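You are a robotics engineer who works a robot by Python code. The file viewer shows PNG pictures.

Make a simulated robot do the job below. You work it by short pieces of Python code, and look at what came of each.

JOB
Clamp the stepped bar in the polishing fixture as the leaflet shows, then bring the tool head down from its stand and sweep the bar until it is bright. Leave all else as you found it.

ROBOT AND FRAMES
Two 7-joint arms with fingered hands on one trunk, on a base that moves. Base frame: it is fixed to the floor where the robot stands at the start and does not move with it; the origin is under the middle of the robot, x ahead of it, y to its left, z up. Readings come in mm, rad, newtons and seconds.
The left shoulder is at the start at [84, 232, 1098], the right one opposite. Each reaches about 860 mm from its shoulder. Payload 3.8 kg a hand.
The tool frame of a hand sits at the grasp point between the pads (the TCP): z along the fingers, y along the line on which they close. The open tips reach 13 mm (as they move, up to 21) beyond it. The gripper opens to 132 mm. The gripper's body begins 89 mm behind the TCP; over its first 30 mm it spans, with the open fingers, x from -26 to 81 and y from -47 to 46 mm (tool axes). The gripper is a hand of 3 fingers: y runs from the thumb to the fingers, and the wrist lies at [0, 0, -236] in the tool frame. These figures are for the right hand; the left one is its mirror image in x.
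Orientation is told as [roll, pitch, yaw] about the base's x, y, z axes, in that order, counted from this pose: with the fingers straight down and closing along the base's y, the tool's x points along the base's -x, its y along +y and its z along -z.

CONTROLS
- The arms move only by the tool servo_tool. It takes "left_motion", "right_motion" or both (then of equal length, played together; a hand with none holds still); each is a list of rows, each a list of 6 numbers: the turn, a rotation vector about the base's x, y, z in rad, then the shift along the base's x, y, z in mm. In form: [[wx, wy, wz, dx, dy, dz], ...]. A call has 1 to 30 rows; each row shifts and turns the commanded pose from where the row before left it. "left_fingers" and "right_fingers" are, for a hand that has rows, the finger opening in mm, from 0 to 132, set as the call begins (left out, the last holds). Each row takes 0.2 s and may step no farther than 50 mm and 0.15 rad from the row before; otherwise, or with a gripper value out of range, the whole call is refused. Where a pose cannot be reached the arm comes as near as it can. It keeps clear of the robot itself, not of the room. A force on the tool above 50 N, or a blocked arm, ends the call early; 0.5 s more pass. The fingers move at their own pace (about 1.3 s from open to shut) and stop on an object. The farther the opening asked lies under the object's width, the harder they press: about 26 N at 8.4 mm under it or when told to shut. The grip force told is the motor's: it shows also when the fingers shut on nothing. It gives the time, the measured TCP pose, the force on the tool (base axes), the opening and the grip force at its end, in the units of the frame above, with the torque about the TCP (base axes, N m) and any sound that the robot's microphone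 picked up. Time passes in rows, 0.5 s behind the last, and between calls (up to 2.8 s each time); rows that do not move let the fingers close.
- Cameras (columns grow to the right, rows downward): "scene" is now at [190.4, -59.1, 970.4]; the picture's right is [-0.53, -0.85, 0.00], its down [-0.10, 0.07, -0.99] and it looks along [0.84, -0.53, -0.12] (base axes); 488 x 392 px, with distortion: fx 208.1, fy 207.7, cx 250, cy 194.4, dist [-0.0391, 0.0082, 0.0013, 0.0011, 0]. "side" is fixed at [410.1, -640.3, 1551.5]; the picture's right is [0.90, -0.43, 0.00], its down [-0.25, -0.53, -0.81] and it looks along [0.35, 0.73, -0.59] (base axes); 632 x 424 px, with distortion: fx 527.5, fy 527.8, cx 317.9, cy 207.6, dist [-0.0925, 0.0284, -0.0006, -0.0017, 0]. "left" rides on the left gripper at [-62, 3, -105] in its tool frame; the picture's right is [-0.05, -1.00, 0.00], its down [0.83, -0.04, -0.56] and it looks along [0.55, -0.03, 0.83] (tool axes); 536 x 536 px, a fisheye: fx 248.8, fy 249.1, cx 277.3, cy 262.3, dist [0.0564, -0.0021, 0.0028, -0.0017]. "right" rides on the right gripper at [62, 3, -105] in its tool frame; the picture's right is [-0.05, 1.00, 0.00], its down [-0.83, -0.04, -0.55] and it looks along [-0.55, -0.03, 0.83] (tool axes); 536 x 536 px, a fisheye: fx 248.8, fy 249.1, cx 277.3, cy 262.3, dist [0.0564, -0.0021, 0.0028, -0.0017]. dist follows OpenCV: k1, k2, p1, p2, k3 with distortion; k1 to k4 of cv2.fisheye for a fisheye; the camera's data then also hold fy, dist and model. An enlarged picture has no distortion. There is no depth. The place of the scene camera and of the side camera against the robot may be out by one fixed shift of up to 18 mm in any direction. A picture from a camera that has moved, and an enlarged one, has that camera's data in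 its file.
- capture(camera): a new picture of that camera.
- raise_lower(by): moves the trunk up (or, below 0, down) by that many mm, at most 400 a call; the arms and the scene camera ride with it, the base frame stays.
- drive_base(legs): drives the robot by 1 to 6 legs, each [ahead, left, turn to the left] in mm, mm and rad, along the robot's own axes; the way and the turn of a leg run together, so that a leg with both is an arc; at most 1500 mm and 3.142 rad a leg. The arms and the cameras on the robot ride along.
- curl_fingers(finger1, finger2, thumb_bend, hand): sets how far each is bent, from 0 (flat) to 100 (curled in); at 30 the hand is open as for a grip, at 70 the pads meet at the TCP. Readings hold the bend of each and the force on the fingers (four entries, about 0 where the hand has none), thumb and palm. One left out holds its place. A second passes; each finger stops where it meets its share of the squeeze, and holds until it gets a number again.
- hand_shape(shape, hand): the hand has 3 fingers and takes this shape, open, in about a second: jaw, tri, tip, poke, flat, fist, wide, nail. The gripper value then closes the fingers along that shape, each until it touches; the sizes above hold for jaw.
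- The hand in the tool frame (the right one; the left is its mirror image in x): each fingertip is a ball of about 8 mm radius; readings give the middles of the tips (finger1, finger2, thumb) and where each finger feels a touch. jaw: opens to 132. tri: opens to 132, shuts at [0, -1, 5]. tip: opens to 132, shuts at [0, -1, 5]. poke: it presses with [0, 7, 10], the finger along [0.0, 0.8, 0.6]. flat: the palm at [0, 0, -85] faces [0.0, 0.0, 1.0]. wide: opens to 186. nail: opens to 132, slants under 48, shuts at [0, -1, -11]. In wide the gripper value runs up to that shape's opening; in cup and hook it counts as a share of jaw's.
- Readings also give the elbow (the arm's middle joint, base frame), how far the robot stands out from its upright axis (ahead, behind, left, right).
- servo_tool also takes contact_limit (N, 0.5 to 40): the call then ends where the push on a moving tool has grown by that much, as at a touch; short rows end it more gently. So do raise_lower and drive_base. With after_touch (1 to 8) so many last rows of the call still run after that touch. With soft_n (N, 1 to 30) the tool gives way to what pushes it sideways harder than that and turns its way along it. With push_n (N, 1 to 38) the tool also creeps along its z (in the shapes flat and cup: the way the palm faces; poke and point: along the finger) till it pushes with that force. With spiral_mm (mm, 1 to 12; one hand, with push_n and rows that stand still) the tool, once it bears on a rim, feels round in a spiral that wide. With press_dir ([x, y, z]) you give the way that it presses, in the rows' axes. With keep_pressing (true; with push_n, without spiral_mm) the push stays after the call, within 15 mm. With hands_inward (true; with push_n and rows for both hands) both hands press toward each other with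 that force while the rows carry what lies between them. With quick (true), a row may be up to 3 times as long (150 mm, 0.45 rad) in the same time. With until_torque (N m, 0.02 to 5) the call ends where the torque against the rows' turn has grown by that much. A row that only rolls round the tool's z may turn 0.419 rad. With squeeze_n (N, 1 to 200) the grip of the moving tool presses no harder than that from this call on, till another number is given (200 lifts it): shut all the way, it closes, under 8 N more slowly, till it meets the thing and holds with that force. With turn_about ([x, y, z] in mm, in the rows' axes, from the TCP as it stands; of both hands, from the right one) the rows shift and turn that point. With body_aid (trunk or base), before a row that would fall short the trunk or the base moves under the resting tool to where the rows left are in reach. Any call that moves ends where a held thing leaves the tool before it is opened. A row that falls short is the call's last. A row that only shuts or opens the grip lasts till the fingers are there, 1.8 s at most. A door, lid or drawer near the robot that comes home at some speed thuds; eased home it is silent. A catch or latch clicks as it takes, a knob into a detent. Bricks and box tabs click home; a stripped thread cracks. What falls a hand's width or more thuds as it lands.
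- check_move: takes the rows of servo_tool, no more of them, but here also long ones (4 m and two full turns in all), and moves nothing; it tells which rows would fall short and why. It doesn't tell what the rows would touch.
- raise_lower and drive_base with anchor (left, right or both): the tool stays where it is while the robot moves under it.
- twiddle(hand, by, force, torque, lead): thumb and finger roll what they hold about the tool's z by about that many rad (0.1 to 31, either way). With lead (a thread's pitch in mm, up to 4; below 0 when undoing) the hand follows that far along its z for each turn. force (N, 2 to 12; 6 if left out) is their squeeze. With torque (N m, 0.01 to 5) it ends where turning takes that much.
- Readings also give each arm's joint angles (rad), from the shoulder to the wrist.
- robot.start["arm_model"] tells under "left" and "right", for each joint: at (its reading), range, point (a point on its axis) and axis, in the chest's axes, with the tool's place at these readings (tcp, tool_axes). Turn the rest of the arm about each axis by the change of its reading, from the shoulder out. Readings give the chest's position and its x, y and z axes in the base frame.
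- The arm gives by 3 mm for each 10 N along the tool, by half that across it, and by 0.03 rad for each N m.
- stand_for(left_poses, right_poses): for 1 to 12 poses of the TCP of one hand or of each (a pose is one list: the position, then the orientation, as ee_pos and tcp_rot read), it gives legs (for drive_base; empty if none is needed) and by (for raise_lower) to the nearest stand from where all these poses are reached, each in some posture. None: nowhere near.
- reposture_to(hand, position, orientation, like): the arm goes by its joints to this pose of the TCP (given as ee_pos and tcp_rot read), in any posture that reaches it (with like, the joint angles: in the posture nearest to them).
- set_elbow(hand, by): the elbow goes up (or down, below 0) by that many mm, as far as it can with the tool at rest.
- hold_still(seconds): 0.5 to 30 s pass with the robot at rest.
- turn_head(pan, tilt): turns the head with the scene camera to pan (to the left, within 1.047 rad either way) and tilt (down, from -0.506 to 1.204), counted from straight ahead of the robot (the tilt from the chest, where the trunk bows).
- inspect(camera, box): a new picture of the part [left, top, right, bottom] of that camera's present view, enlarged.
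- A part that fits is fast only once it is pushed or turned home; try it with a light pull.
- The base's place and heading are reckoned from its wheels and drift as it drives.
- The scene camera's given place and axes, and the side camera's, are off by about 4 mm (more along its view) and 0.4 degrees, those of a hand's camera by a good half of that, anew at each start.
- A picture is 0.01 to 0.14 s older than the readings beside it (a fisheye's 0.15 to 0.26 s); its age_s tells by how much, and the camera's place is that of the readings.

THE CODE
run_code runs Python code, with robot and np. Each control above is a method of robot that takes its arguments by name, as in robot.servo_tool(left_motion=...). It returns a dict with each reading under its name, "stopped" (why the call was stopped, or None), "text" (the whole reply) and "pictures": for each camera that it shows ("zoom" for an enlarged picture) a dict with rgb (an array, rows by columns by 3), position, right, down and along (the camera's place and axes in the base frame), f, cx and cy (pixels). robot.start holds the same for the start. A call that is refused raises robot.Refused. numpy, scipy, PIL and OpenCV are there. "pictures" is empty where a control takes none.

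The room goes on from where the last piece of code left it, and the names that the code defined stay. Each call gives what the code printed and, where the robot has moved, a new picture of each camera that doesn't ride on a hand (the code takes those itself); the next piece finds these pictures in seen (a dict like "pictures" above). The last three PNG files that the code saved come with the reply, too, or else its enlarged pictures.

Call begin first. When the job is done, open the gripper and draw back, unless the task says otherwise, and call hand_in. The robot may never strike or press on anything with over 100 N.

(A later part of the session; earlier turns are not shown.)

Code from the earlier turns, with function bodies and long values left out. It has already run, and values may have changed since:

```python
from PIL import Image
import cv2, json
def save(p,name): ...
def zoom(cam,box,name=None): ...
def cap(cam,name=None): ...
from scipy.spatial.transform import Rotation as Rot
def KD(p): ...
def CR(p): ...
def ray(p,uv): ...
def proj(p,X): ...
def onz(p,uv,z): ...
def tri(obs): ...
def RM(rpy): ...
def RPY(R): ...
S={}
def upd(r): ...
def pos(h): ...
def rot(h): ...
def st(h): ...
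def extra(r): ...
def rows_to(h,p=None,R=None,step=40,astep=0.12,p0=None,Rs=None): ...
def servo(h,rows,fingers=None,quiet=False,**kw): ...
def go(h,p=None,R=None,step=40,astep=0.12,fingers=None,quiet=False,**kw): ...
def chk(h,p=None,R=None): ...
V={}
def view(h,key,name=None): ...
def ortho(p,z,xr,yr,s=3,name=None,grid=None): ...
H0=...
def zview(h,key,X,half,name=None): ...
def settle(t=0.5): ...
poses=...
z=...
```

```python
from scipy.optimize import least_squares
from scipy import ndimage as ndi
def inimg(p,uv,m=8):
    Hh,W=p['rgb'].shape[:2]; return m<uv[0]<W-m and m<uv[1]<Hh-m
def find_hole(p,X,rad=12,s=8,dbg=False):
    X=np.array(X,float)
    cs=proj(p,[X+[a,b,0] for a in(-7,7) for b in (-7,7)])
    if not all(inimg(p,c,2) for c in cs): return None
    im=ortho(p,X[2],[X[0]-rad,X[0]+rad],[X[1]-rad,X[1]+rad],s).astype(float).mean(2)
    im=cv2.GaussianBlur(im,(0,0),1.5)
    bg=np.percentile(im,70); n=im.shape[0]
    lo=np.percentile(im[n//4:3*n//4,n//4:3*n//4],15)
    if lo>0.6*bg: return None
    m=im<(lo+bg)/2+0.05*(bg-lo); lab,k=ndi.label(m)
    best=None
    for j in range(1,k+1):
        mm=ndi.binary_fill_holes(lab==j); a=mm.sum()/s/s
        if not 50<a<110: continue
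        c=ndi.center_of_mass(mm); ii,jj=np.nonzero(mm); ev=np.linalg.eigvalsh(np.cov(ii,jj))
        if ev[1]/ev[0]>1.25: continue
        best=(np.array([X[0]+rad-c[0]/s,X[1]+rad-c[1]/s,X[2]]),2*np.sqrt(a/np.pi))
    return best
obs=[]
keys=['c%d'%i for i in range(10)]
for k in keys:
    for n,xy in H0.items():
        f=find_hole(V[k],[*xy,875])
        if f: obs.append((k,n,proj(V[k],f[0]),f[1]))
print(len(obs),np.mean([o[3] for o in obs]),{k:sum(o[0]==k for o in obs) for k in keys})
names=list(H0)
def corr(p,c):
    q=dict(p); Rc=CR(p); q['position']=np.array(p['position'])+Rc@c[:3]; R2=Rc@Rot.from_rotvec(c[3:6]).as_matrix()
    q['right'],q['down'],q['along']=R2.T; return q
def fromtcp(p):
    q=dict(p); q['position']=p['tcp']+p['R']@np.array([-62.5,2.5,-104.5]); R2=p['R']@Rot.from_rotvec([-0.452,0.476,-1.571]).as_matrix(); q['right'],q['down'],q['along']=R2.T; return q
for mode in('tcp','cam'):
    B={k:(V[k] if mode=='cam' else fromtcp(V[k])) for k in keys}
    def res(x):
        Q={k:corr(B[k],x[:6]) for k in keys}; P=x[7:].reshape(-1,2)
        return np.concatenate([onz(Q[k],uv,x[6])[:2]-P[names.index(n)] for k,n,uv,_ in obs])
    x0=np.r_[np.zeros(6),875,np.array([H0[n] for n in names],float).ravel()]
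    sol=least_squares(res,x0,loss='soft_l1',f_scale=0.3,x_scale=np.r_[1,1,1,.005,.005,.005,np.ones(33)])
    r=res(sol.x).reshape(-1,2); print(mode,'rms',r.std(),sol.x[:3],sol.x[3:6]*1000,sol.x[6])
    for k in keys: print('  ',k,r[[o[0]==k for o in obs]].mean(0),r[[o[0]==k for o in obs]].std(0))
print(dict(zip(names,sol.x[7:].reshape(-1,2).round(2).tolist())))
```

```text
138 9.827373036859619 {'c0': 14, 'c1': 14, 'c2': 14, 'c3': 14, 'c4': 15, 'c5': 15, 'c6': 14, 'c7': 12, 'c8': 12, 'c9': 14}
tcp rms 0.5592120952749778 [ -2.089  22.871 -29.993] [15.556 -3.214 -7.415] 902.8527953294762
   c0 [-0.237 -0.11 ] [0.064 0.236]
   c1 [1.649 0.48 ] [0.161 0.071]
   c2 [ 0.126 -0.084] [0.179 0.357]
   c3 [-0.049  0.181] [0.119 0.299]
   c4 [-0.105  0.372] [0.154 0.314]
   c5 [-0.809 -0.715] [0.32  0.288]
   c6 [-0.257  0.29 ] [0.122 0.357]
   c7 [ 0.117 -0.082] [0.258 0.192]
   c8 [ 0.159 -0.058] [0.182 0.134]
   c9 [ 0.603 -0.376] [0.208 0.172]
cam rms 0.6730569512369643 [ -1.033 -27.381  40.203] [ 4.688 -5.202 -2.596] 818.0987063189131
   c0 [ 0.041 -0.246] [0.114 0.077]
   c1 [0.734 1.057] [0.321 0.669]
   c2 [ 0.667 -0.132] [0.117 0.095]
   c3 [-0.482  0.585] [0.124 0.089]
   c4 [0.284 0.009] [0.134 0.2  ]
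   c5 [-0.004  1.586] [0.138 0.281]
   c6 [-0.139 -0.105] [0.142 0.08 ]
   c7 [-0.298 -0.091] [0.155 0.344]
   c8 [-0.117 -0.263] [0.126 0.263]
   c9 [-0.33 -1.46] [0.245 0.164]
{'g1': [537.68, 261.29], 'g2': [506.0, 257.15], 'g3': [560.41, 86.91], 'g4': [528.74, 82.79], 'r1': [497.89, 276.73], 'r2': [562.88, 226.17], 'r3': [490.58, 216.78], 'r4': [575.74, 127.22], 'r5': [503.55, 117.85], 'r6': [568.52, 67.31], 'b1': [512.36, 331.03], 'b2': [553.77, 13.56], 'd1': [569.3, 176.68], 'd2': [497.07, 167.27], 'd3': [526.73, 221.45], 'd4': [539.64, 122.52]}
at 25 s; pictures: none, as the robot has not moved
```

```python
MT={'left':(np.array([-62.4,2.7,-104.6]),Rot.from_rotvec([-0.452,0.476,-1.571]).as_matrix())}
MT['left']=(np.mean([V[k]['R'].T@(V[k]['position']-V[k]['tcp']) for k in keys],0),Rot.from_matrix([V[k]['R'].T@CR(V[k]) for k in keys]).mean().as_matrix())
print(MT['left'][0])
def setpose(p,t,R):
    q=dict(p); q['position']=np.array(t,float); q['right'],q['down'],q['along']=R.T; return q
def avgcam(p):
    t,Rm=MT[p['hand']]
    return setpose(p,(p['tcp']+p['R']@t+p['position'])/2,Rot.from_matrix([p['R']@Rm,CR(p)]).mean().as_matrix())
B={k:avgcam(V[k]) for k in keys}
UV={k:np.array([o[2] for o in obs if o[0]==k]) for k in keys}; ID={k:[names.index(o[1]) for o in obs if o[0]==k] for k in keys}
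def res(x):
    P=np.c_[x[7:39].reshape(-1,2),np.full(16,x[6])]; e=x[39:].reshape(-1,6); out=[]
    for i,k in enumerate(keys):
        q=corr(B[k],x[:6]+e[i]); out.append((proj(q,P[ID[k]])-UV[k]).ravel()/0.2)
    out+= [x[:3]/1.5,x[3:6]/0.004,(e[:,:3]/0.55).ravel(),(e[:,3:]/0.0012).ravel()]
    return np.concatenate(out)
x0=np.r_[np.zeros(6),875,np.array([H0[n] for n in names],float).ravel(),np.zeros(60)]
sc=np.r_[1,1,1,.005,.005,.005,np.ones(33),np.tile([1,1,1,.005,.005,.005],10)]
sol=least_squares(res,x0,x_scale=sc,loss='soft_l1',f_scale=2)
r=res(sol.x); print('px rms',r[:2*len(obs)].std()*0.2)
cov=np.linalg.inv(sol.jac.T@sol.jac); print(sol.x[:3],sol.x[3:6]*1000,sol.x[6],np.sqrt(np.diag(cov))[:9])
print(sol.x[39:].reshape(-1,6)*[1,1,1,1000,1000,1000])
CC={'left':sol.x[:6].copy()}
HP={n:np.r_[sol.x[7+2*i:9+2*i],sol.x[6]] for i,n in enumerate(names)}
C=np.mean(list(HP.values()),0); u=HP['b1']-HP['b2']; u/=np.linalg.norm(u); v=np.array([u[1],-u[0],0])
print(C,u,np.arctan2(u[1],u[0])-np.pi/2)
for n in names: print(n,HP[n],round((HP[n]-C)@u,2),round((HP[n]-C)@v,2))
```

```text
[ -62.562    2.526 -104.409]
px rms 0.06113637230149099
[-2.775 -0.506 -0.295] [ 4.27  -0.517  0.386] 865.8555579066683 [0.414 0.94  1.291 0.001 0.002 0.003 1.944 0.411 0.532]
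[[-0.4   -0.187 -0.154  0.221 -0.332  0.02 ]
 [ 0.55   0.556  1.437 -0.958 -0.083  0.65 ]
 [ 0.103  0.171  0.301  0.048 -0.15   0.776]
 [-0.339 -0.176 -0.654  0.72   0.021 -0.515]
 [ 0.078 -0.509  0.493  0.399  0.493 -0.292]
 [ 0.447 -0.147 -0.019  0.349 -0.109  0.681]
 [ 0.043  0.031 -0.149  0.296  0.471 -0.732]
 [-0.173 -0.086 -0.578 -0.279 -0.265 -0.054]
 [ 0.119  0.481 -0.832 -0.484  0.483 -0.956]
 [-0.808 -0.153  0.433 -0.011 -0.567  0.437]]
[533.028 172.715 865.856] [-0.128  0.992  0.   ] 0.12867887799270772
g1 [537.568 262.294 865.856] 88.26 16.0
g2 [505.801 258.194 865.856] 88.27 -16.03
g3 [560.274  87.279 865.856] -88.23 16.06
g4 [528.436  83.14  865.856] -88.24 -16.05
r1 [497.701 277.848 865.856] 108.8 -21.54
r2 [562.886 227.113 865.856] 50.12 36.59
r3 [490.307 217.774 865.856] 50.17 -36.59
r4 [575.773 127.701 865.856] -50.13 36.62
r5 [503.17  118.328 865.856] -50.1 -36.59
r6 [568.402  67.559 865.856] -108.83 21.59
b1 [512.428 331.73  865.856] 160.34 -0.02
b2 [553.592  13.6   865.856] -160.44 -0.02
d1 [569.319 177.406 865.856] -0.0 36.59
d2 [496.74  168.023 865.856] 0.0 -36.59
d3 [526.583 222.44  865.856] 50.14 -0.01
d4 [539.467 123.005 865.856] -50.13 0.01
at 25 s; pictures: none, as the robot has not moved
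```

```python
PM={'g1':(88,16),'g2':(88,-16),'g3':(-88,16),'g4':(-88,-16),'r1':(108.5,-21.5),'r2':(50,36.5),'r3':(50,-36.5),'r4':(-50,36.5),'r5':(-50,-36.5),'r6':(-108.5,21.5),'b1':(160,0),'b2':(-160,0),'d1':(0,36.5),'d2':(0,-36.5),'d3':(50,0),'d4':(-50,0)}
PC=np.array([533.03,172.7,866.5]); PYAW=0.1287
def PW(u,v,z=0): return PC+u*np.array([-np.sin(PYAW),np.cos(PYAW),0])+v*np.array([np.cos(PYAW),np.sin(PYAW),0])+[0,0,z]
def WP(X):
    d=np.array(X)-PC; return np.array([d@[-np.sin(PYAW),np.cos(PYAW),0],d@[np.cos(PYAW),np.sin(PYAW),0],d[2]])
def cc(p): return corr(avgcam(p),CC[p['hand']])
go('left',[500,480,1020],[0,0,0],quiet=True); settle(); st('left')
view('left','k0','a.png')
zview('left','k1',[510,480,880],90,'b.png')
go('left',[500,480,1020],[0,0,-1.4],quiet=True); settle(); st('left')
zview('left','k2',[510,480,880],90,'c.png');
```

```text
left t 27.1 p [ 498.4  478.2 1018.6] rpy [-0.001, 0.001, -0.004] F [0.0, -0.8, -0.3] T [0.04, -0.01, 0.01] gap 132.1 gf 0.0 stop None
left t 30.5 p [ 499.8  482.1 1019.8] rpy [0.001, -0.001, -1.396] F [0.5, 0.0, -0.7] T [0.05, 0.02, -0.02] gap 132.1 gf 0.0 stop None
at 30 s; pictures: scene, side, a.png, b.png, c.png
```

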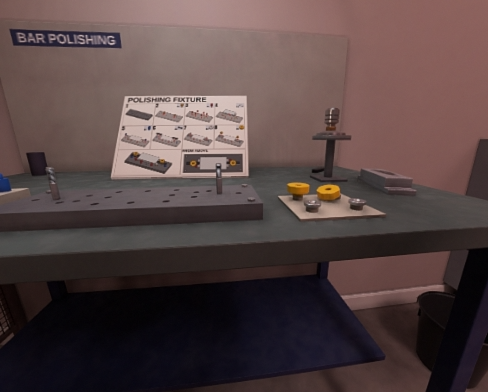

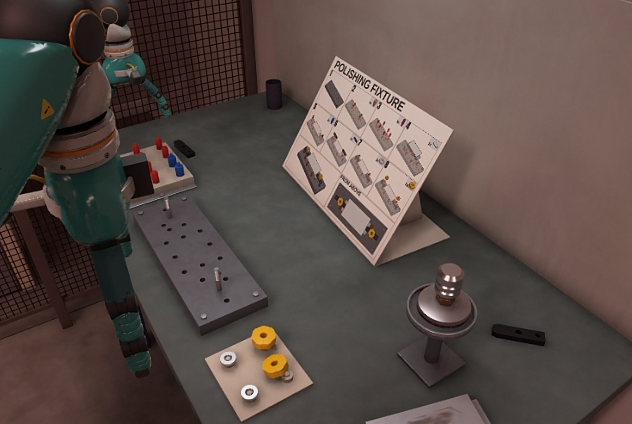

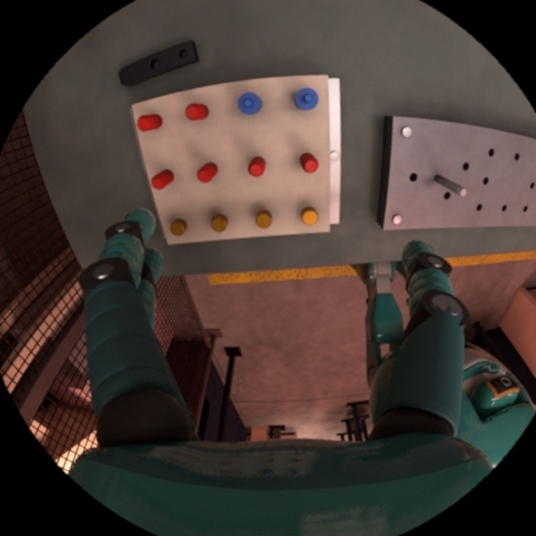

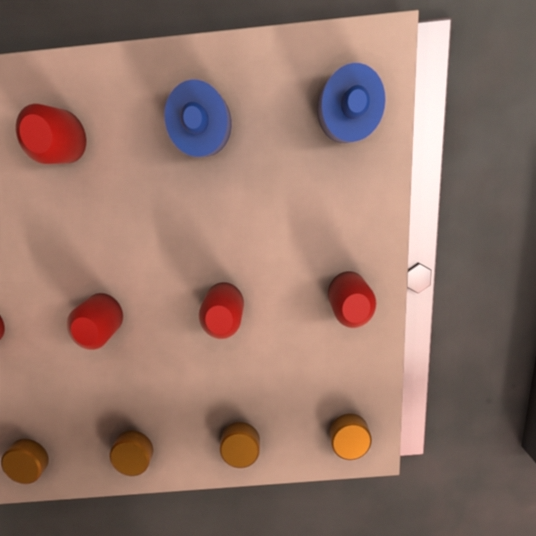

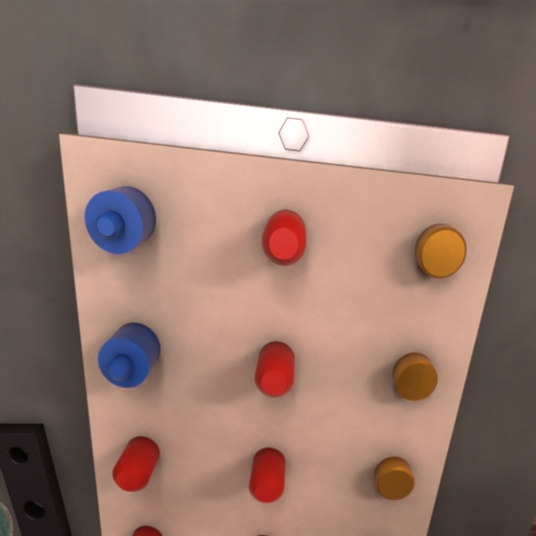

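```python
k1,k2=cc(V['k1']),cc(V['k2'])
for n,a,b in [('G1',(351.5,441),(441,253)),('G2',(239,449),(414,380)),('G3',(130,458),(394.5,482)),('R1',(354,311),(283.5,243)),('R2',(219.5,322),(274,381)),('R3',(87,332),(266.5,488)),('B1',(357,100),(106,225)),('B2',(192,117),(119,372)),('R5',(35,131),(130,478)),('corner',(418,10),(59,133)),('corner2',(399,475),(514,185)),('base',(451,19),(74,85)),('base2',(423,455),(509,136))]:
    print(n,*tri([(k1,a),(k2,b)]))
upd(robot.turn_head(pan=0.95,tilt=0.2))
ps=cap('scene')
zview('scene','s1',[510,480,885],45,'a.png')
zview('scene','s2',[500,440,885],22,'b.png');
```

```text
G1 [459.038 444.588 880.377] [0.608 0.608]
G2 [452.583 493.587 878.958] [0.304 0.304]
G3 [445.295 542.559 877.486] [0.252 0.252]
R1 [516.455 452.321 896.941] [0.215 0.215]
R2 [510.152 500.904 896.546] [0.358 0.358]
R3 [503.564 550.572 892.783] [0.129 0.129]
B1 [576.289 459.6   898.994] [0.971 0.971]
B2 [569.537 509.623 898.242] [1.295 1.295]
R5 [564.139 561.556 887.616] [0.97 0.97]
corner [602.595 439.165 866.547] [0.928 0.928]
corner2 [437.975 417.998 868.686] [0.562 0.562]
base [603.649 424.029 847.92 ] [1.127 1.127]
base2 [440.964 403.25  851.033] [0.51 0.51]
at 32 s; pictures: scene, side, a.png, b.png
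```

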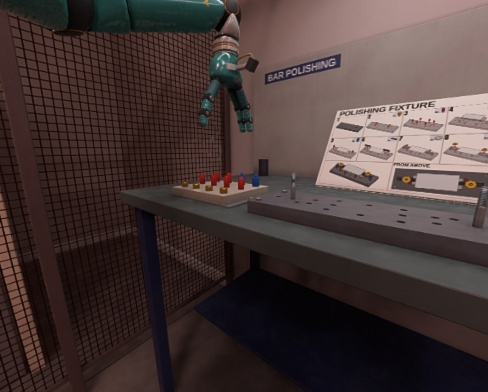

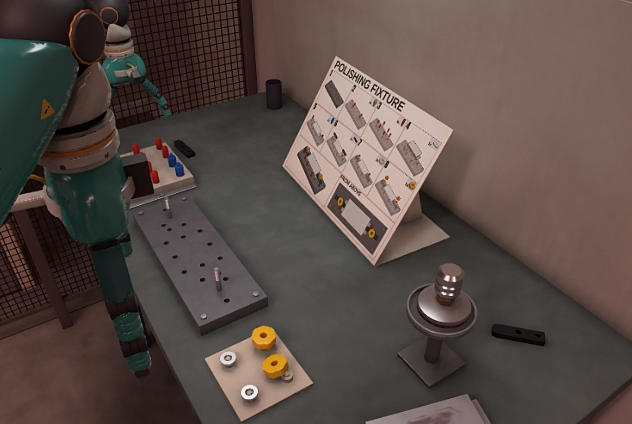

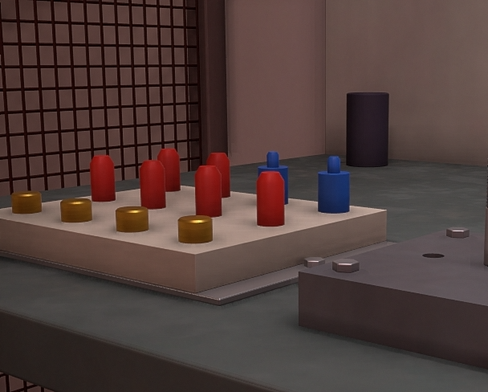

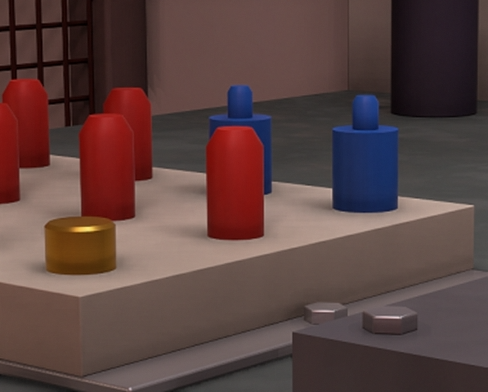

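```python
upd(robot.turn_head(pan=0.45,tilt=0.0))
go('left',[480,150,985],[0,0,-0.0],quiet=True); st('left')
def fing(h,g,n=2,**kw):
    return servo(h,[[0]*6]*n,fingers=g,**kw)
ims=[]
for sh in ['jaw','tri','tip','nail']:
    upd(robot.hand_shape(shape=sh,hand='left'))
    for g in (32,16):
        fing('left',g,4,quiet=True); print(sh,g,S['left_finger_gap'],S['left_fingertips'],S['left_bend'])
    a=zview('scene',None,pos('left')+[0,0,45],62)['rgb']
    b=zview('left',None,pos('left'),110)['rgb']
    ims.append((a,b))
Image.fromarray(np.hstack([i[0][:,44:444] for i in ims])).save('a.png')
Image.fromarray(np.hstack([cv2.resize(i[1],(400,400)) for i in ims])).save('b.png')
```

```text
left t 36.1 p [478.8 148.2 984.7] rpy [0.006, -0.001, 0.005] F [0.7, -0.7, -0.5] T [0.01, 0.02, -0.02] gap 132.1 gf 0.1 stop None
jaw 32 31.8 [[-11.9, 24.0, 4.8], [11.6, 23.4, 4.6], [-0.7, -25.2, 4.0]] [61.0, 61.0, 60.0]
jaw 16 16.0 [[-12.8, 16.1, 5.3], [12.0, 16.7, 5.3], [0.3, -17.0, 4.2]] [65.0, 65.0, 65.0]
tri 32 31.8 [[-12.1, 23.6, 5.3], [12.3, 23.8, 4.7], [0.6, -25.6, 4.4]] [60.0, 60.0, 61.0]
tri 16 18.5 [[-11.8, 15.9, 5.5], [12.1, 16.0, 4.9], [-0.1, -17.0, 4.0]] [65.0, 65.0, 65.0]
tip 32 30.9 [[-11.4, 23.4, 4.6], [12.2, 23.8, 5.0], [0.2, -25.0, 4.3]] [61.0, 61.0, 61.0]
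tip 16 15.1 [[-12.5, 15.2, 5.8], [12.5, 16.0, 5.7], [-0.7, -16.6, 3.9]] [65.0, 65.0, 65.0]
nail 32 32.2 [[-12.5, 24.1, -10.4], [12.1, 23.2, -11.5], [0.2, -24.9, -11.2]] [65.0, 65.0, 49.0]
nail 16 16.1 [[-12.2, 16.6, -11.1], [11.3, 16.0, -11.1], [-0.1, -16.9, -11.9]] [71.0, 71.0, 55.0]
at 57 s; pictures: scene, side, a.png, b.png
```

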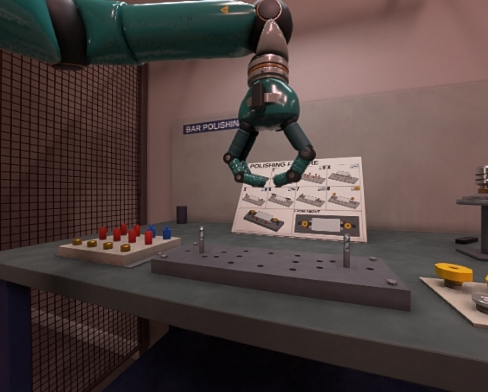

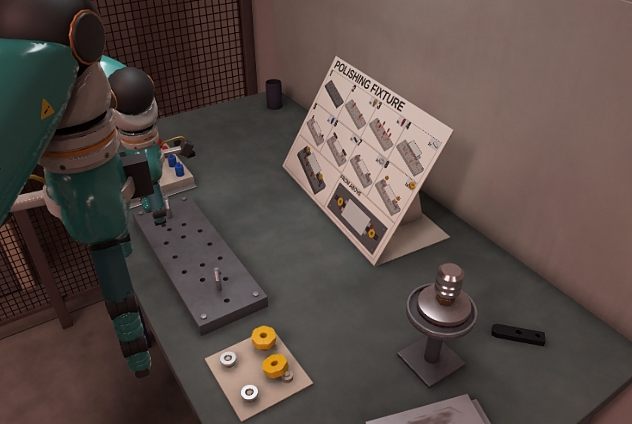

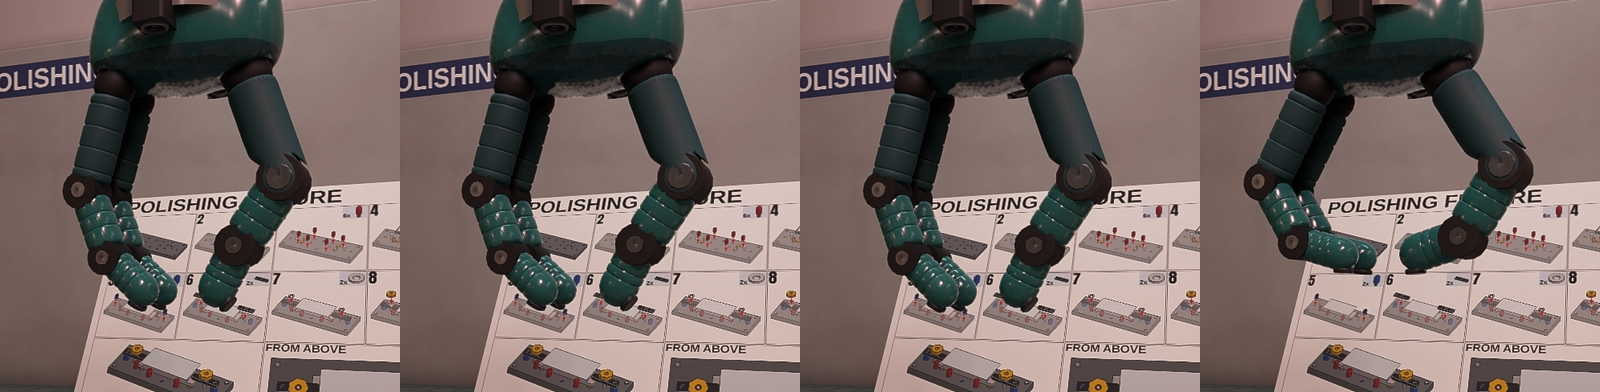

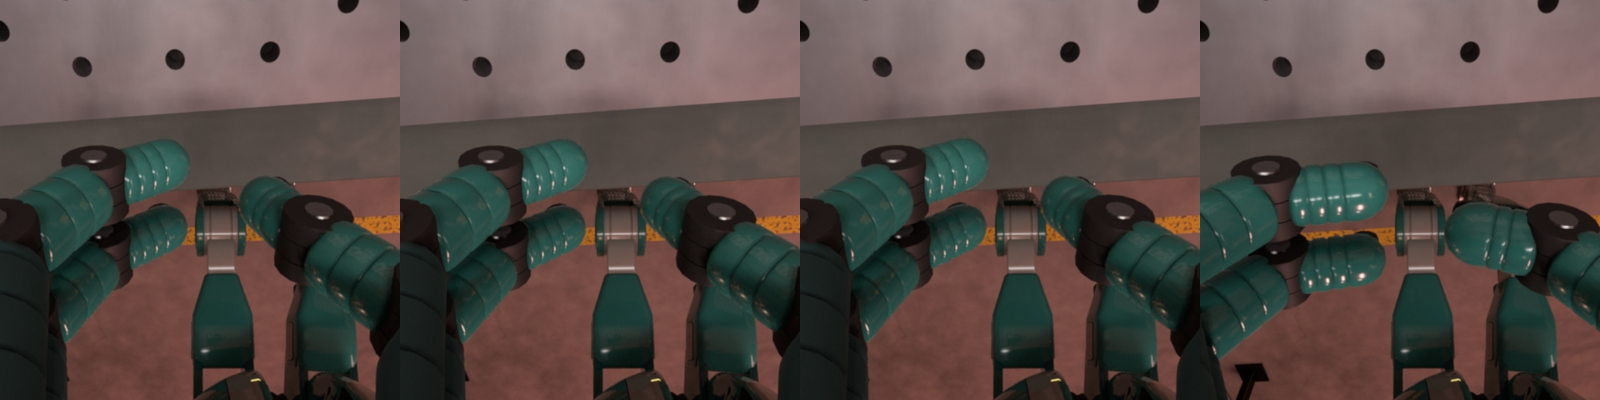

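```python
upd(robot.hand_shape(shape='jaw',hand='left'))
go('left',[480,200,1000],[0,0,0],quiet=True)
ks=[]
for i,(p_,y_) in enumerate([([500,520,975],0.13),([480,520,975],-1.0),([490,500,975],1.1),([530,520,975],0.13)]):
    go('left',p_,[0,0,y_],quiet=True); settle(); st('left')
    zview('left','k%d'%(3+i),[510,520,880],135)
Image.fromarray(np.vstack([np.hstack([V['k3']['rgb'],V['k4']['rgb']]),np.hstack([V['k5']['rgb'],V['k6']['rgb']])])).save('a.png')
```

```text
left t 61.5 p [504.  521.7 971.9] rpy [0.001, -0.004, 0.128] F [0.0, -0.8, 0.2] T [-0.01, -0.02, -0.01] gap 131.1 gf 0.0 stop None
left t 64.4 p [478.6 518.7 975.9] rpy [0.0, 0.002, -0.993] F [0.2, 0.1, -1.0] T [-0.01, -0.03, -0.01] gap 131.1 gf 0.0 stop None
left t 69.0 p [490.1 501.1 976.2] rpy [-0.001, 0.002, 1.096] F [0.1, 0.4, 0.0] T [0.01, -0.01, 0.01] gap 131.1 gf 0.0 stop None
left t 71.7 p [529.6 519.3 976.9] rpy [0.002, 0.003, 0.132] F [-0.1, 0.1, 0.3] T [0.0, 0.01, 0.0] gap 131.1 gf 0.0 stop None
at 72 s; pictures: scene, side, a.png
```

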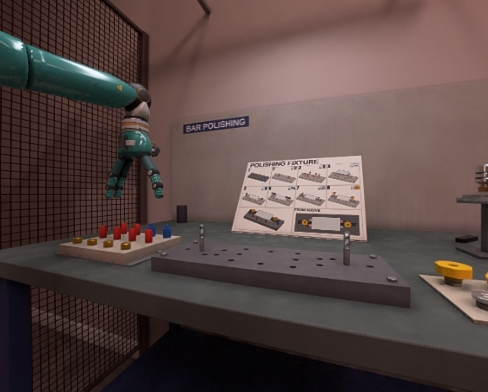

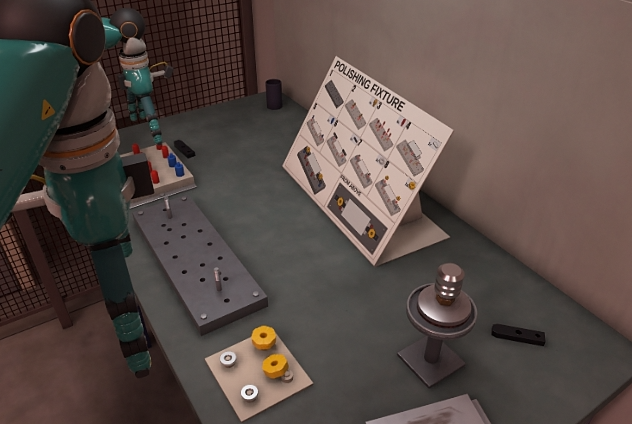

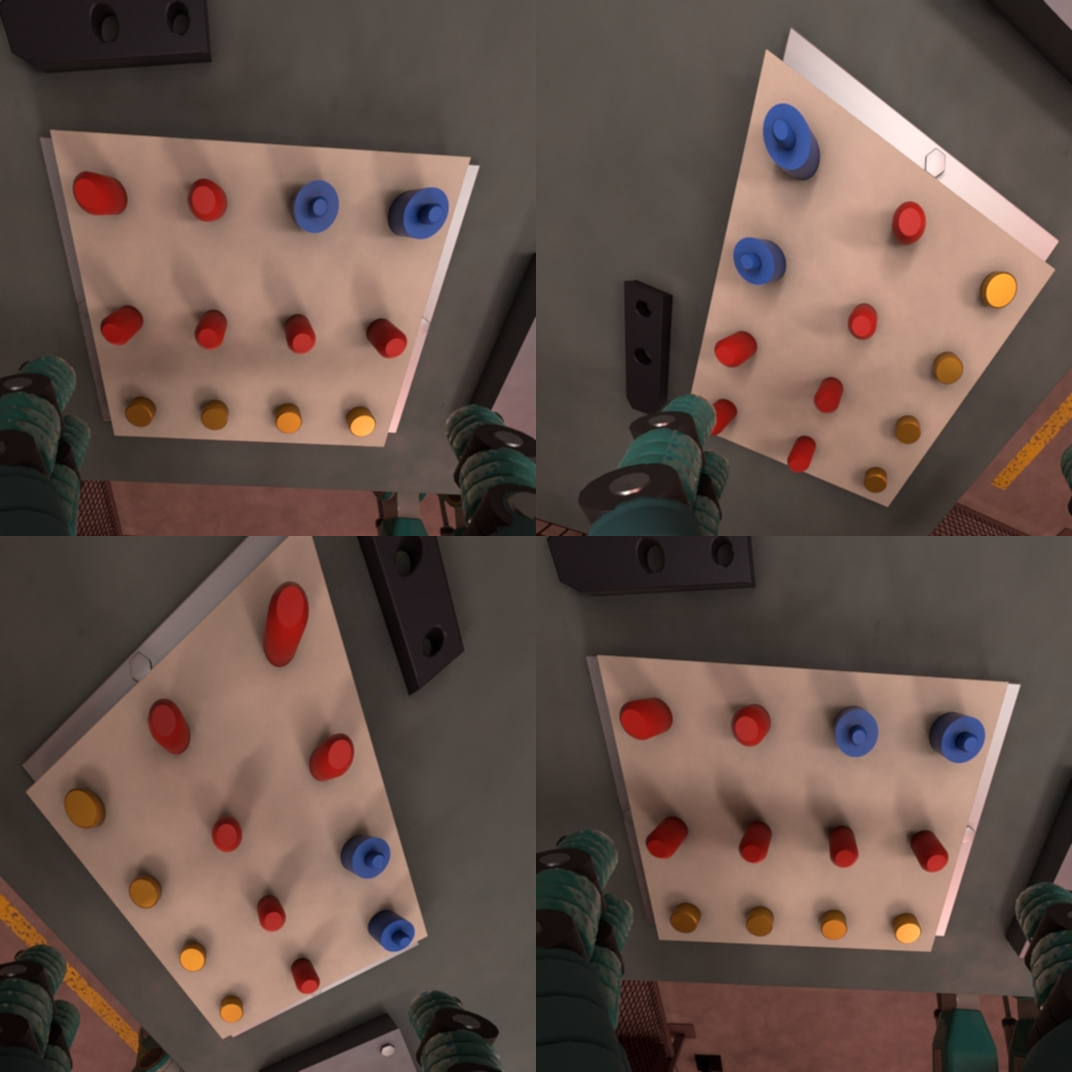

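```python
def cmask(p,col):
    a=cv2.GaussianBlur(np.asarray(p['rgb']).astype(np.float32),(0,0),0.7)+1; r,g,b=a[...,0],a[...,1],a[...,2]
    if col=='R': return (r>2.1*g)&(r>2.1*b)&(r>35)
    if col=='G': return (g>1.75*b)&(r>1.2*g)&(r<2.3*g)&(r>30)
    if col=='B': return (b>1.15*r)&(b>1.15*g)&(b>25)
def teal(p):
    a=cv2.GaussianBlur(np.asarray(p['rgb']).astype(np.float32),(0,0),1)+1; r,g,b=a[...,0],a[...,1],a[...,2]
    return (g>1.25*r)&(g>0.9*b)
TH=np.linspace(0,2*np.pi,48,endpoint=False)
def circ(c,r,Rm=np.eye(3)): return np.array(c)+np.c_[r*np.cos(TH),r*np.sin(TH),0*TH]@Rm.T
def hull(p,X,prof,Rm=np.eye(3)):
    pts=np.vstack([circ(np.array(X)+Rm@[0,0,z],r,Rm) for r,z in prof]); uv=proj(p,pts)
    from scipy.spatial import ConvexHull
    return ConvexHull(uv)
def sdist(hl,pts): return (pts@hl.equations[:,:2].T+hl.equations[:,2]).max(1)
def boundary(p,col,X,prof,Rm=np.eye(3)):
    m=cmask(p,col); lab,k=ndi.label(m); hl=hull(p,X,prof,Rm)
    mm=np.zeros(m.shape,np.uint8); cv2.fillConvexPoly(mm,hl.points[hl.vertices].round().astype(np.int32),1)
    ids=lab[(mm>0)&m]
    if len(ids)<30: return None
    j=np.bincount(ids).argmax(); mm=ndi.binary_fill_holes(lab==j)
    big=cv2.resize(cv2.GaussianBlur(mm.astype(np.float32),(0,0),0.8),None,fx=4,fy=4,interpolation=cv2.INTER_LINEAR)>0.5
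    c=max(cv2.findContours(big.astype(np.uint8),cv2.RETR_EXTERNAL,cv2.CHAIN_APPROX_NONE)[0],key=len)[::6,0].astype(float)
    c=(c+0.5)/4-0.5
    t=ndi.binary_dilation(teal(p),iterations=5); Hh,W=m.shape
    ok=np.array([inimg(p,q,3) and not t[int(round(q[1])),int(round(q[0]))] for q in c])
    return c[ok]
PROF={'G':[(8,0),(8,9),(7,10)],'R':[(7,0),(7,23),(4.5,28)],'B':[(10,0),(10,24)]}
ub=np.array([-6.6,49.6,0]); vb=np.array([58.5,7.8,0]); G0=np.array([459,444.3,868.5])
PIN={}
for j,row in enumerate([['G1','G2','G3','G4'],['R1','R2','R3','R4'],['B1','B2','R5','R6']]):
    for i,n in enumerate(row): PIN[n]=G0+i*ub+j*vb
kk=['k1','k2','k3','k4','k5','k6']; KC={k:cc(V[k]) for k in kk}
BD={}
for k in kk:
    for n,X in PIN.items():
        if inimg(KC[k],proj(KC[k],X),15):
            b=boundary(KC[k],n[0],X,PROF[n[0]])
            if b is not None and len(b)>15: BD[k,n]=b[::2]
print(len(BD))
pn=list(PIN)
def unpack(x):
    pr={'G':[(x[1],0),(x[1],x[2]-1),(x[1]-1,x[2])],'R':[(x[3],0),(x[3],x[4]-5),(x[3]-2.3,x[4])],'B':[(x[5],0),(x[5],x[6])]}
    return pr,{n:np.r_[x[7+2*i:9+2*i],x[0]] for i,n in enumerate(pn)},x[31:].reshape(-1,3)
def res(x):
    pr,P,e=unpack(x); Q={k:setpose(KC[k],KC[k]['position']+e[i],CR(KC[k])) for i,k in enumerate(kk)}
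    return np.concatenate([sdist(hull(Q[k],P[n],pr[n[0]]),b)/1.5 for (k,n),b in BD.items()]+[e.ravel()/0.55])
x0=np.r_[868.5,8,10,7,28,10,24,np.array([PIN[n][:2] for n in pn]).ravel(),np.zeros(18)]
sol=least_squares(res,x0,loss='cauchy',f_scale=0.7,diff_step=None,max_nfev=15)
pr,P,e=unpack(sol.x); print(sol.x[:7],e,np.median(np.abs(res(sol.x)))*1.5)
for n in pn: print(n,P[n])
```

```text
67
[865.942   8.44   10.955   7.572  28.631   9.636  23.68 ] [[-0.015  1.234 -0.336]
 [ 1.106 -0.4    0.957]
 [ 0.11   0.058 -0.033]
 [ 0.159  0.973  0.47 ]
 [-0.229  0.092  0.067]
 [-0.24  -0.413 -0.216]] 0.3500598012645355
G1 [457.658 445.062 865.942]
G2 [451.414 494.751 865.942]
G3 [445.078 544.387 865.942]
G4 [438.681 594.084 865.942]
R1 [517.358 452.497 865.942]
R2 [510.946 502.218 865.942]
R3 [504.558 551.885 865.942]
R4 [498.151 601.664 865.942]
B1 [577.149 460.273 865.942]
B2 [570.68  510.124 865.942]
R5 [564.187 559.63  865.942]
R6 [557.785 609.357 865.942]
at 72 s; pictures: none, as the robot has not moved
```

```python
PIN={n:np.r_[P[n][:2],866.2] for n in pn}
PROF={'G':[(8.3,0),(8.3,9.3),(7.3,10.3)],'R':[(7.4,0),(7.4,23.2),(5.1,28.2)],'B':[(9.7,0),(9.7,24)]}
def rel(h,d=(0,0,0),w=(0,0,0),step=40,astep=0.12,pad=0,fingers=None,quiet=True,**kw):
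    d=np.array(d,float);w=np.array(w,float)
    n=max(1,int(np.ceil(max(np.linalg.norm(d)/step,np.linalg.norm(w)/astep)-1e-9)))
    rows=[list(np.r_[w/n,d/n])]*n+[[0]*6]*pad
    while rows:
        r=servo(h,rows[:30],fingers,quiet=True,**kw); rows=rows[30:]
        if r['stopped']: break
    if not quiet or r['stopped']: st(h)
    return r
def tcp_of(q):
    "TCP pose that goes with a corrected camera q"
    h=q['hand']; t,Rm=MT[h]; c=CC[h]
    R=CR(q)@Rot.from_rotvec(c[3:]).as_matrix().T@Rm.T
    return q['position']-R@(t+Rm@c[:3]),R
def fitpin(q,col,X,prof=None,free=(0,1),Rm=np.eye(3),name=None):
    prof=prof or PROF[col]; X=np.array(X,float); b=boundary(q,col,X,prof,Rm)
    def f(x):
        Y=X.copy(); Y[list(free)]+=x; return sdist(hull(q,Y,prof,Rm),b)
    s=least_squares(f,np.zeros(len(free)),loss='soft_l1',f_scale=1.5)
    s=least_squares(f,s.x,loss='cauchy',f_scale=1.0)
    Y=X.copy(); Y[list(free)]+=s.x
    if name:
        im=np.asarray(q['rgb']).astype(np.uint8).copy()
        for r,z in prof: cv2.polylines(im,[(proj(q,circ(Y+Rm@[0,0,z],r,Rm))*16).astype(np.int32)],True,(0,255,0),1,cv2.LINE_AA,4)
        Image.fromarray(im).save(name)
    return Y,np.median(np.abs(s.fun))
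YB=0.128
def hover_pin(n,zt,gap,yoff,yaw=YB,name='a.png'):
    ty=np.array([-np.sin(yaw),np.cos(yaw),0])
    tgt=PIN[n]-ty*yoff
    go('left',[tgt[0],tgt[1],max(zt+35,940)],[0,0,yaw],fingers=gap,quiet=True)
    go('left',[tgt[0],tgt[1],zt],[0,0,yaw],step=15,quiet=True)
    for it in range(3):
        settle(); q=cc(zview('left','h',PIN[n]+[0,0,8],70)); T,R=tcp_of(q)
        Y,e=fitpin(q,n[0],PIN[n],name=name); d=Y-ty*yoff-T; d[2]=0
        print(n,'tcp',T,'pin',Y,'fit',round(e,2),'corr',d[:2],'rpy',RPY(R))
        if np.linalg.norm(d)<0.5: break
        rel('left',d)
    return T
T=hover_pin('G4',866+13+15,28,2.0)
print(S['left_fingertips'],S['left_joint angles'])
```

```text
G4 tcp [438.066 591.219 894.883] pin [437.64  593.873 866.2  ] fit 3.52 corr [-0.171  0.67 ] rpy [ 0.003 -0.003  0.132]
G4 tcp [437.181 592.203 894.531] pin [437.544 593.712 866.2  ] fit 2.96 corr [ 0.618 -0.475] rpy [ 0.002 -0.003  0.132]
G4 tcp [437.28  592.158 894.531] pin [437.571 593.722 866.2  ] fit 2.7 corr [ 0.546 -0.42 ] rpy [ 0.002 -0.003  0.132]
[[-12.0, 22.0, 5.0], [11.4, 22.0, 5.0], [-0.2, -23.5, 4.3]] [1.852, 1.915, -1.574, 1.463, -1.274, 1.419, -1.503]
at 77 s; pictures: scene, side, a.png
```

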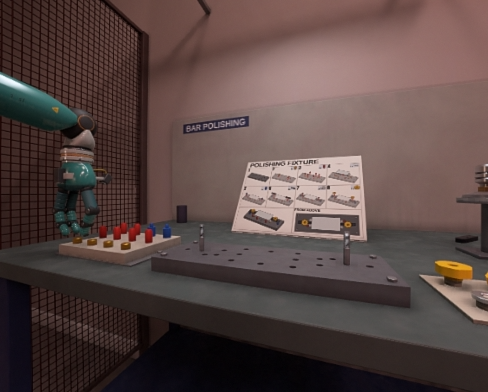

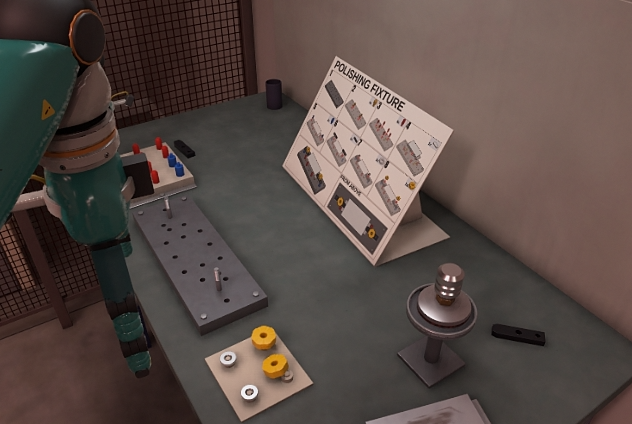

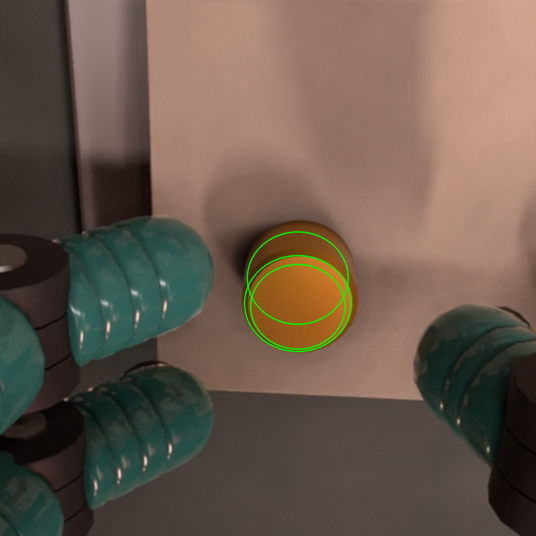

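```python
print(S['left_elbow'],S['stands out'])
q=cc(V['h']); X=np.array([437.6,593.7,866.2]); b=boundary(q,'G',X,PROF['G'])
for z0 in (864,866.2,868,870):
    f=lambda x: sdist(hull(q,[x[0],x[1],z0],[(x[2],0),(x[2],x[3]-0.8),(x[2]-0.8,x[3])]),b)
    s=least_squares(f,[437.6,593.7,8.5,11],loss='soft_l1'); print(z0,s.x,np.abs(s.fun).mean())
upd(robot.turn_head(pan=1.0,tilt=0.1))
zs=zview('scene','s3',[440,590,880],20,'a.png')
cap('left','b.png')
zview('side',None,[440,590,880],60,'c.png');
```

```text
[144.7, 543.9, 1165.9] [525.0, 280.0, 654.0, 527.0]
864 [438.097 593.517   8.768  12.465] 0.9621407567789639
866.2 [439.084 593.711   8.626  12.275] 0.962140772652421
868 [439.891 593.87    8.509  12.12 ] 0.962140787769234
870 [440.789 594.047   8.379  11.947] 0.962140746914823
at 78 s; pictures: scene, side, a.png, b.png, c.png
```

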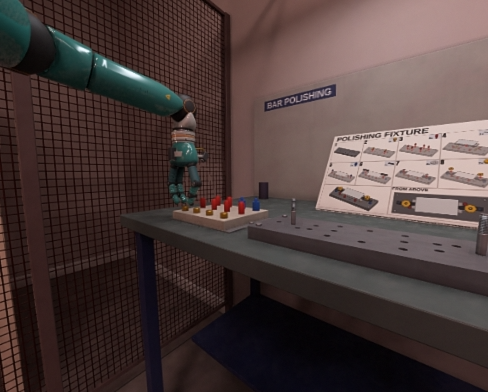

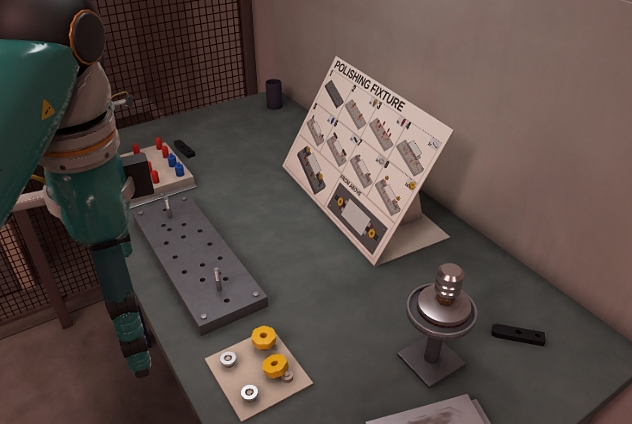

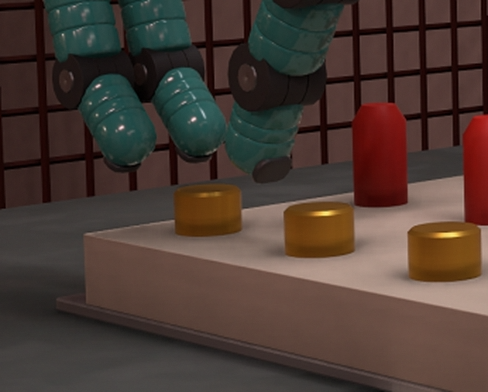

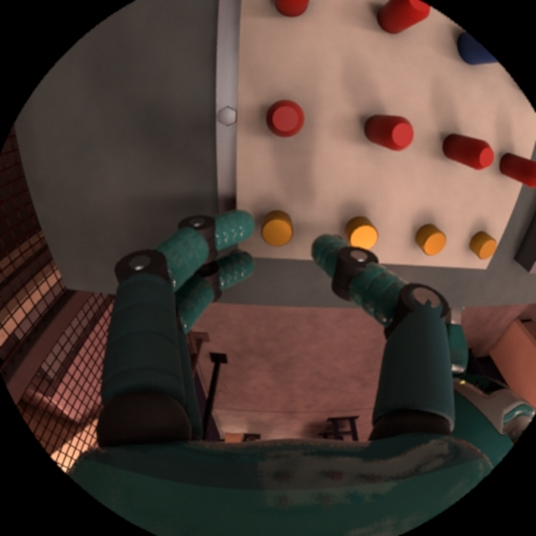

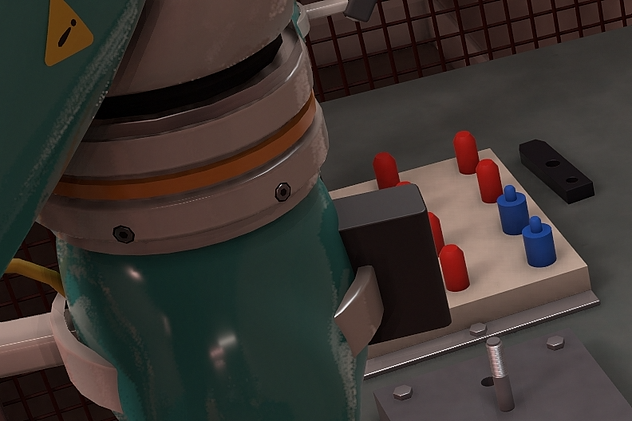

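```python
PROF['G']=[(8.6,0),(8.6,11.3),(7.8,12.1)]
rel('left',[1.5,-0.2,0])
r=servo('left',[[0,0,0,0,0,-2]]*11,contact_limit=3)
print(r['text'])
settle(); q=cc(zview('left','h',PIN['G4']+[0,0,8],70)); T,R=tcp_of(q); print(T,fitpin(q,'G',PIN['G4'],name='a.png'))
zs=zview('scene','s3',[440,590,880],20,'b.png')
```

```text
left t 81.0 p [439.6 590.7 879.3] rpy [0.002, -0.003, 0.131] F [0.4, 0.3, 0.9] T [0.03, 0.0, 0.0] gap 27.8 gf 0.1 stop stopped in row 10 (left hand): the force on the tool changed by as much as was asked; the commanded pose now lies on the row's line, as far along as the tool got
time: 81.0
left_ee_pos: [439.6, 590.7, 879.3]
left_tcp_rot: [0.002, -0.003, 0.131]
left_ft_force: [0.4, 0.3, 0.9]
left_wrist_torque: [0.03, 0.0, 0.0]
left_finger_gap: 27.8
left_grasp_force: 0.1
left_shape: jaw
left_bend: [61.0, 61.0, 62.0]
left_finger forces: [0.0, 0.1, 0.0, 0.0, 0.4, 0.0]
left_fingertips: [[-12.0, 22.0, 5.0], [11.4, 22.0, 5.0], [-0.2, -23.5, 4.3]]
left_joint angles: [1.819, 1.901, -1.588, 1.464, -1.269, 1.37, -1.503]
left_elbow: [146.4, 542.4, 1165.0]
right_ee_pos: [402.1, -272.5, 1205.0]
right_tcp_rot: [0.001, 0.001, -0.001]
right_ft_force: [0.4, -0.2, -0.1]
right_wrist_torque: [0.0, 0.0, -0.02]
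right_finger_gap: 131.8
right_grasp_force: 0.0
right_shape: jaw
right_bend: [30.0, 30.0, 30.0]
right_finger forces: [0.0, 0.0, 0.0, 0.0, 0.1, 0.0]
right_fingertips: [[11.4, 73.8, 5.3], [-11.8, 73.6, 4.6], [-0.6, -74.6, 3.9]]
right_joint angles: [2.943, 1.443, -1.747, 1.625, 2.265, -2.014, -0.719]
right_elbow: [211.6, -453.3, 1295.3]
left joints allow a turn about the tool's z of: [1.396, -4.363]
trunk travel left (down, up): [-380.0, 102.0]
robot x, y, heading: [2.2, -0.4, -0.003]
stands out: [526.0, 280.0, 653.0, 527.0]
chest position: [38.8, -0.7, 1079.5]
chest axes: [[0.897, 0.0, -0.442], [0.0, 1.0, 0.0001], [0.442, 0.0, 0.897]]
head pan, tilt: [0.799, 0.098]
stopped in row 10 (left hand): the force on the tool changed by as much as was asked; the commanded pose now lies on the row's line, as far along as the tool got
[438.913 590.558 879.207] (array([438.651, 593.431, 866.2  ]), np.float64(0.6996941232288805))
at 81 s; pictures: scene, side, a.png, b.png
```

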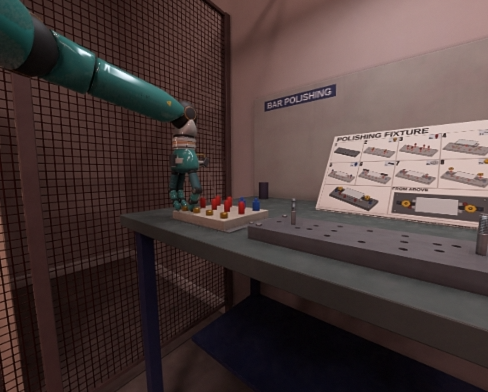

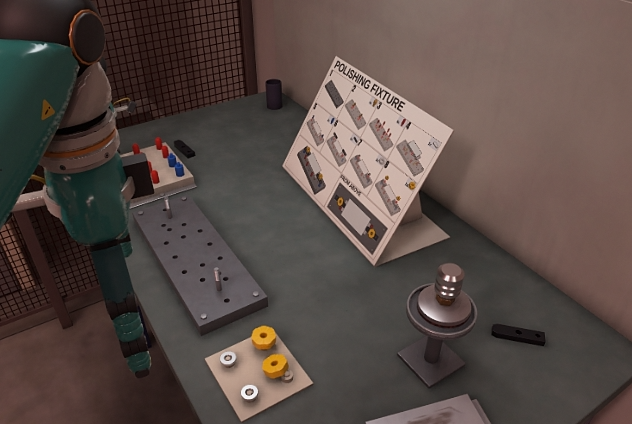

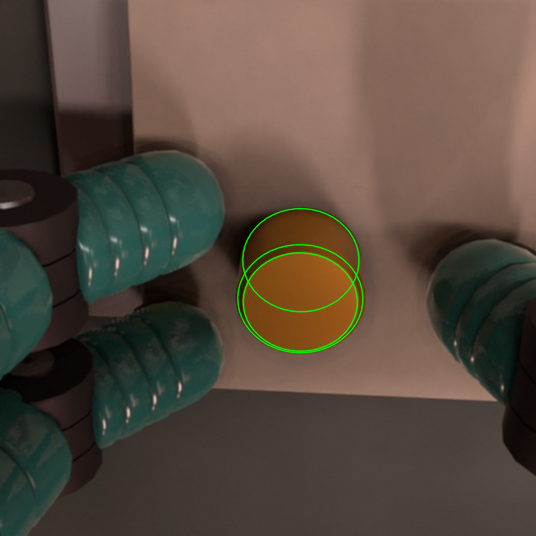

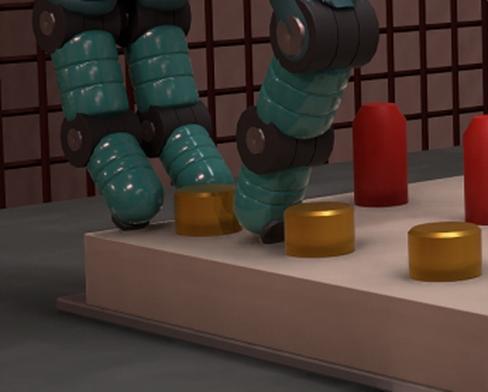

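```python
rel('left',[0,0,0.8])
fing('left',0,1,squeeze_n=15); settle(); st('left'); print(S['left_fingertips'],S['left_finger forces'])
q=cc(zview('left','h0',PIN['G4']+[0,0,8],70)); T,R=tcp_of(q); Y,e=fitpin(q,'G',PIN['G4'],name='a.png'); print(T,Y,e,R.T@(Y-T))
r=servo('left',[[0,0,0,0,0,3]]*10,contact_limit=12)
settle(); print(S['left_fingertips'],S['left_finger forces'])
zview('left','h1',pos('left')-[0,0,5],70,'b.png')
zs=zview('scene','s3',[440,590,895],20,'c.png')
```

```text
left t 83.5 p [439.6 589.3 879.4] rpy [0.002, -0.003, 0.131] F [-0.9, 0.2, -0.8] T [0.01, 0.0, 0.01] gap 9.2 gf 14.8 stop None
left t 84.0 p [439.6 589.4 879.4] rpy [0.002, -0.003, 0.131] F [0.2, 0.2, -0.1] T [0.01, 0.0, 0.0] gap 8.6 gf 14.9 stop None
[[-12.6, 10.8, 4.8], [12.3, 12.2, 4.5], [0.8, -11.9, 3.8]] [6.8, 7.6, 0.1, 0.1, 12.9, 0.0]
[439.483 589.993 879.147] [439.618 592.32  866.2  ] 5.412930481509278 [-0.393  2.25  12.955]
left t 86.3 p [439.  591.7 909.2] rpy [0.002, -0.003, 0.131] F [0.3, -1.0, 0.0] T [0.01, -0.01, 0.0] gap 8.5 gf 15.2 stop None
[[-12.6, 10.8, 4.8], [12.3, 12.2, 4.5], [0.8, -11.9, 3.8]] [7.1, 7.9, 0.1, 0.0, 12.9, 0.0]
at 87 s; pictures: scene, side, a.png, b.png, c.png
```

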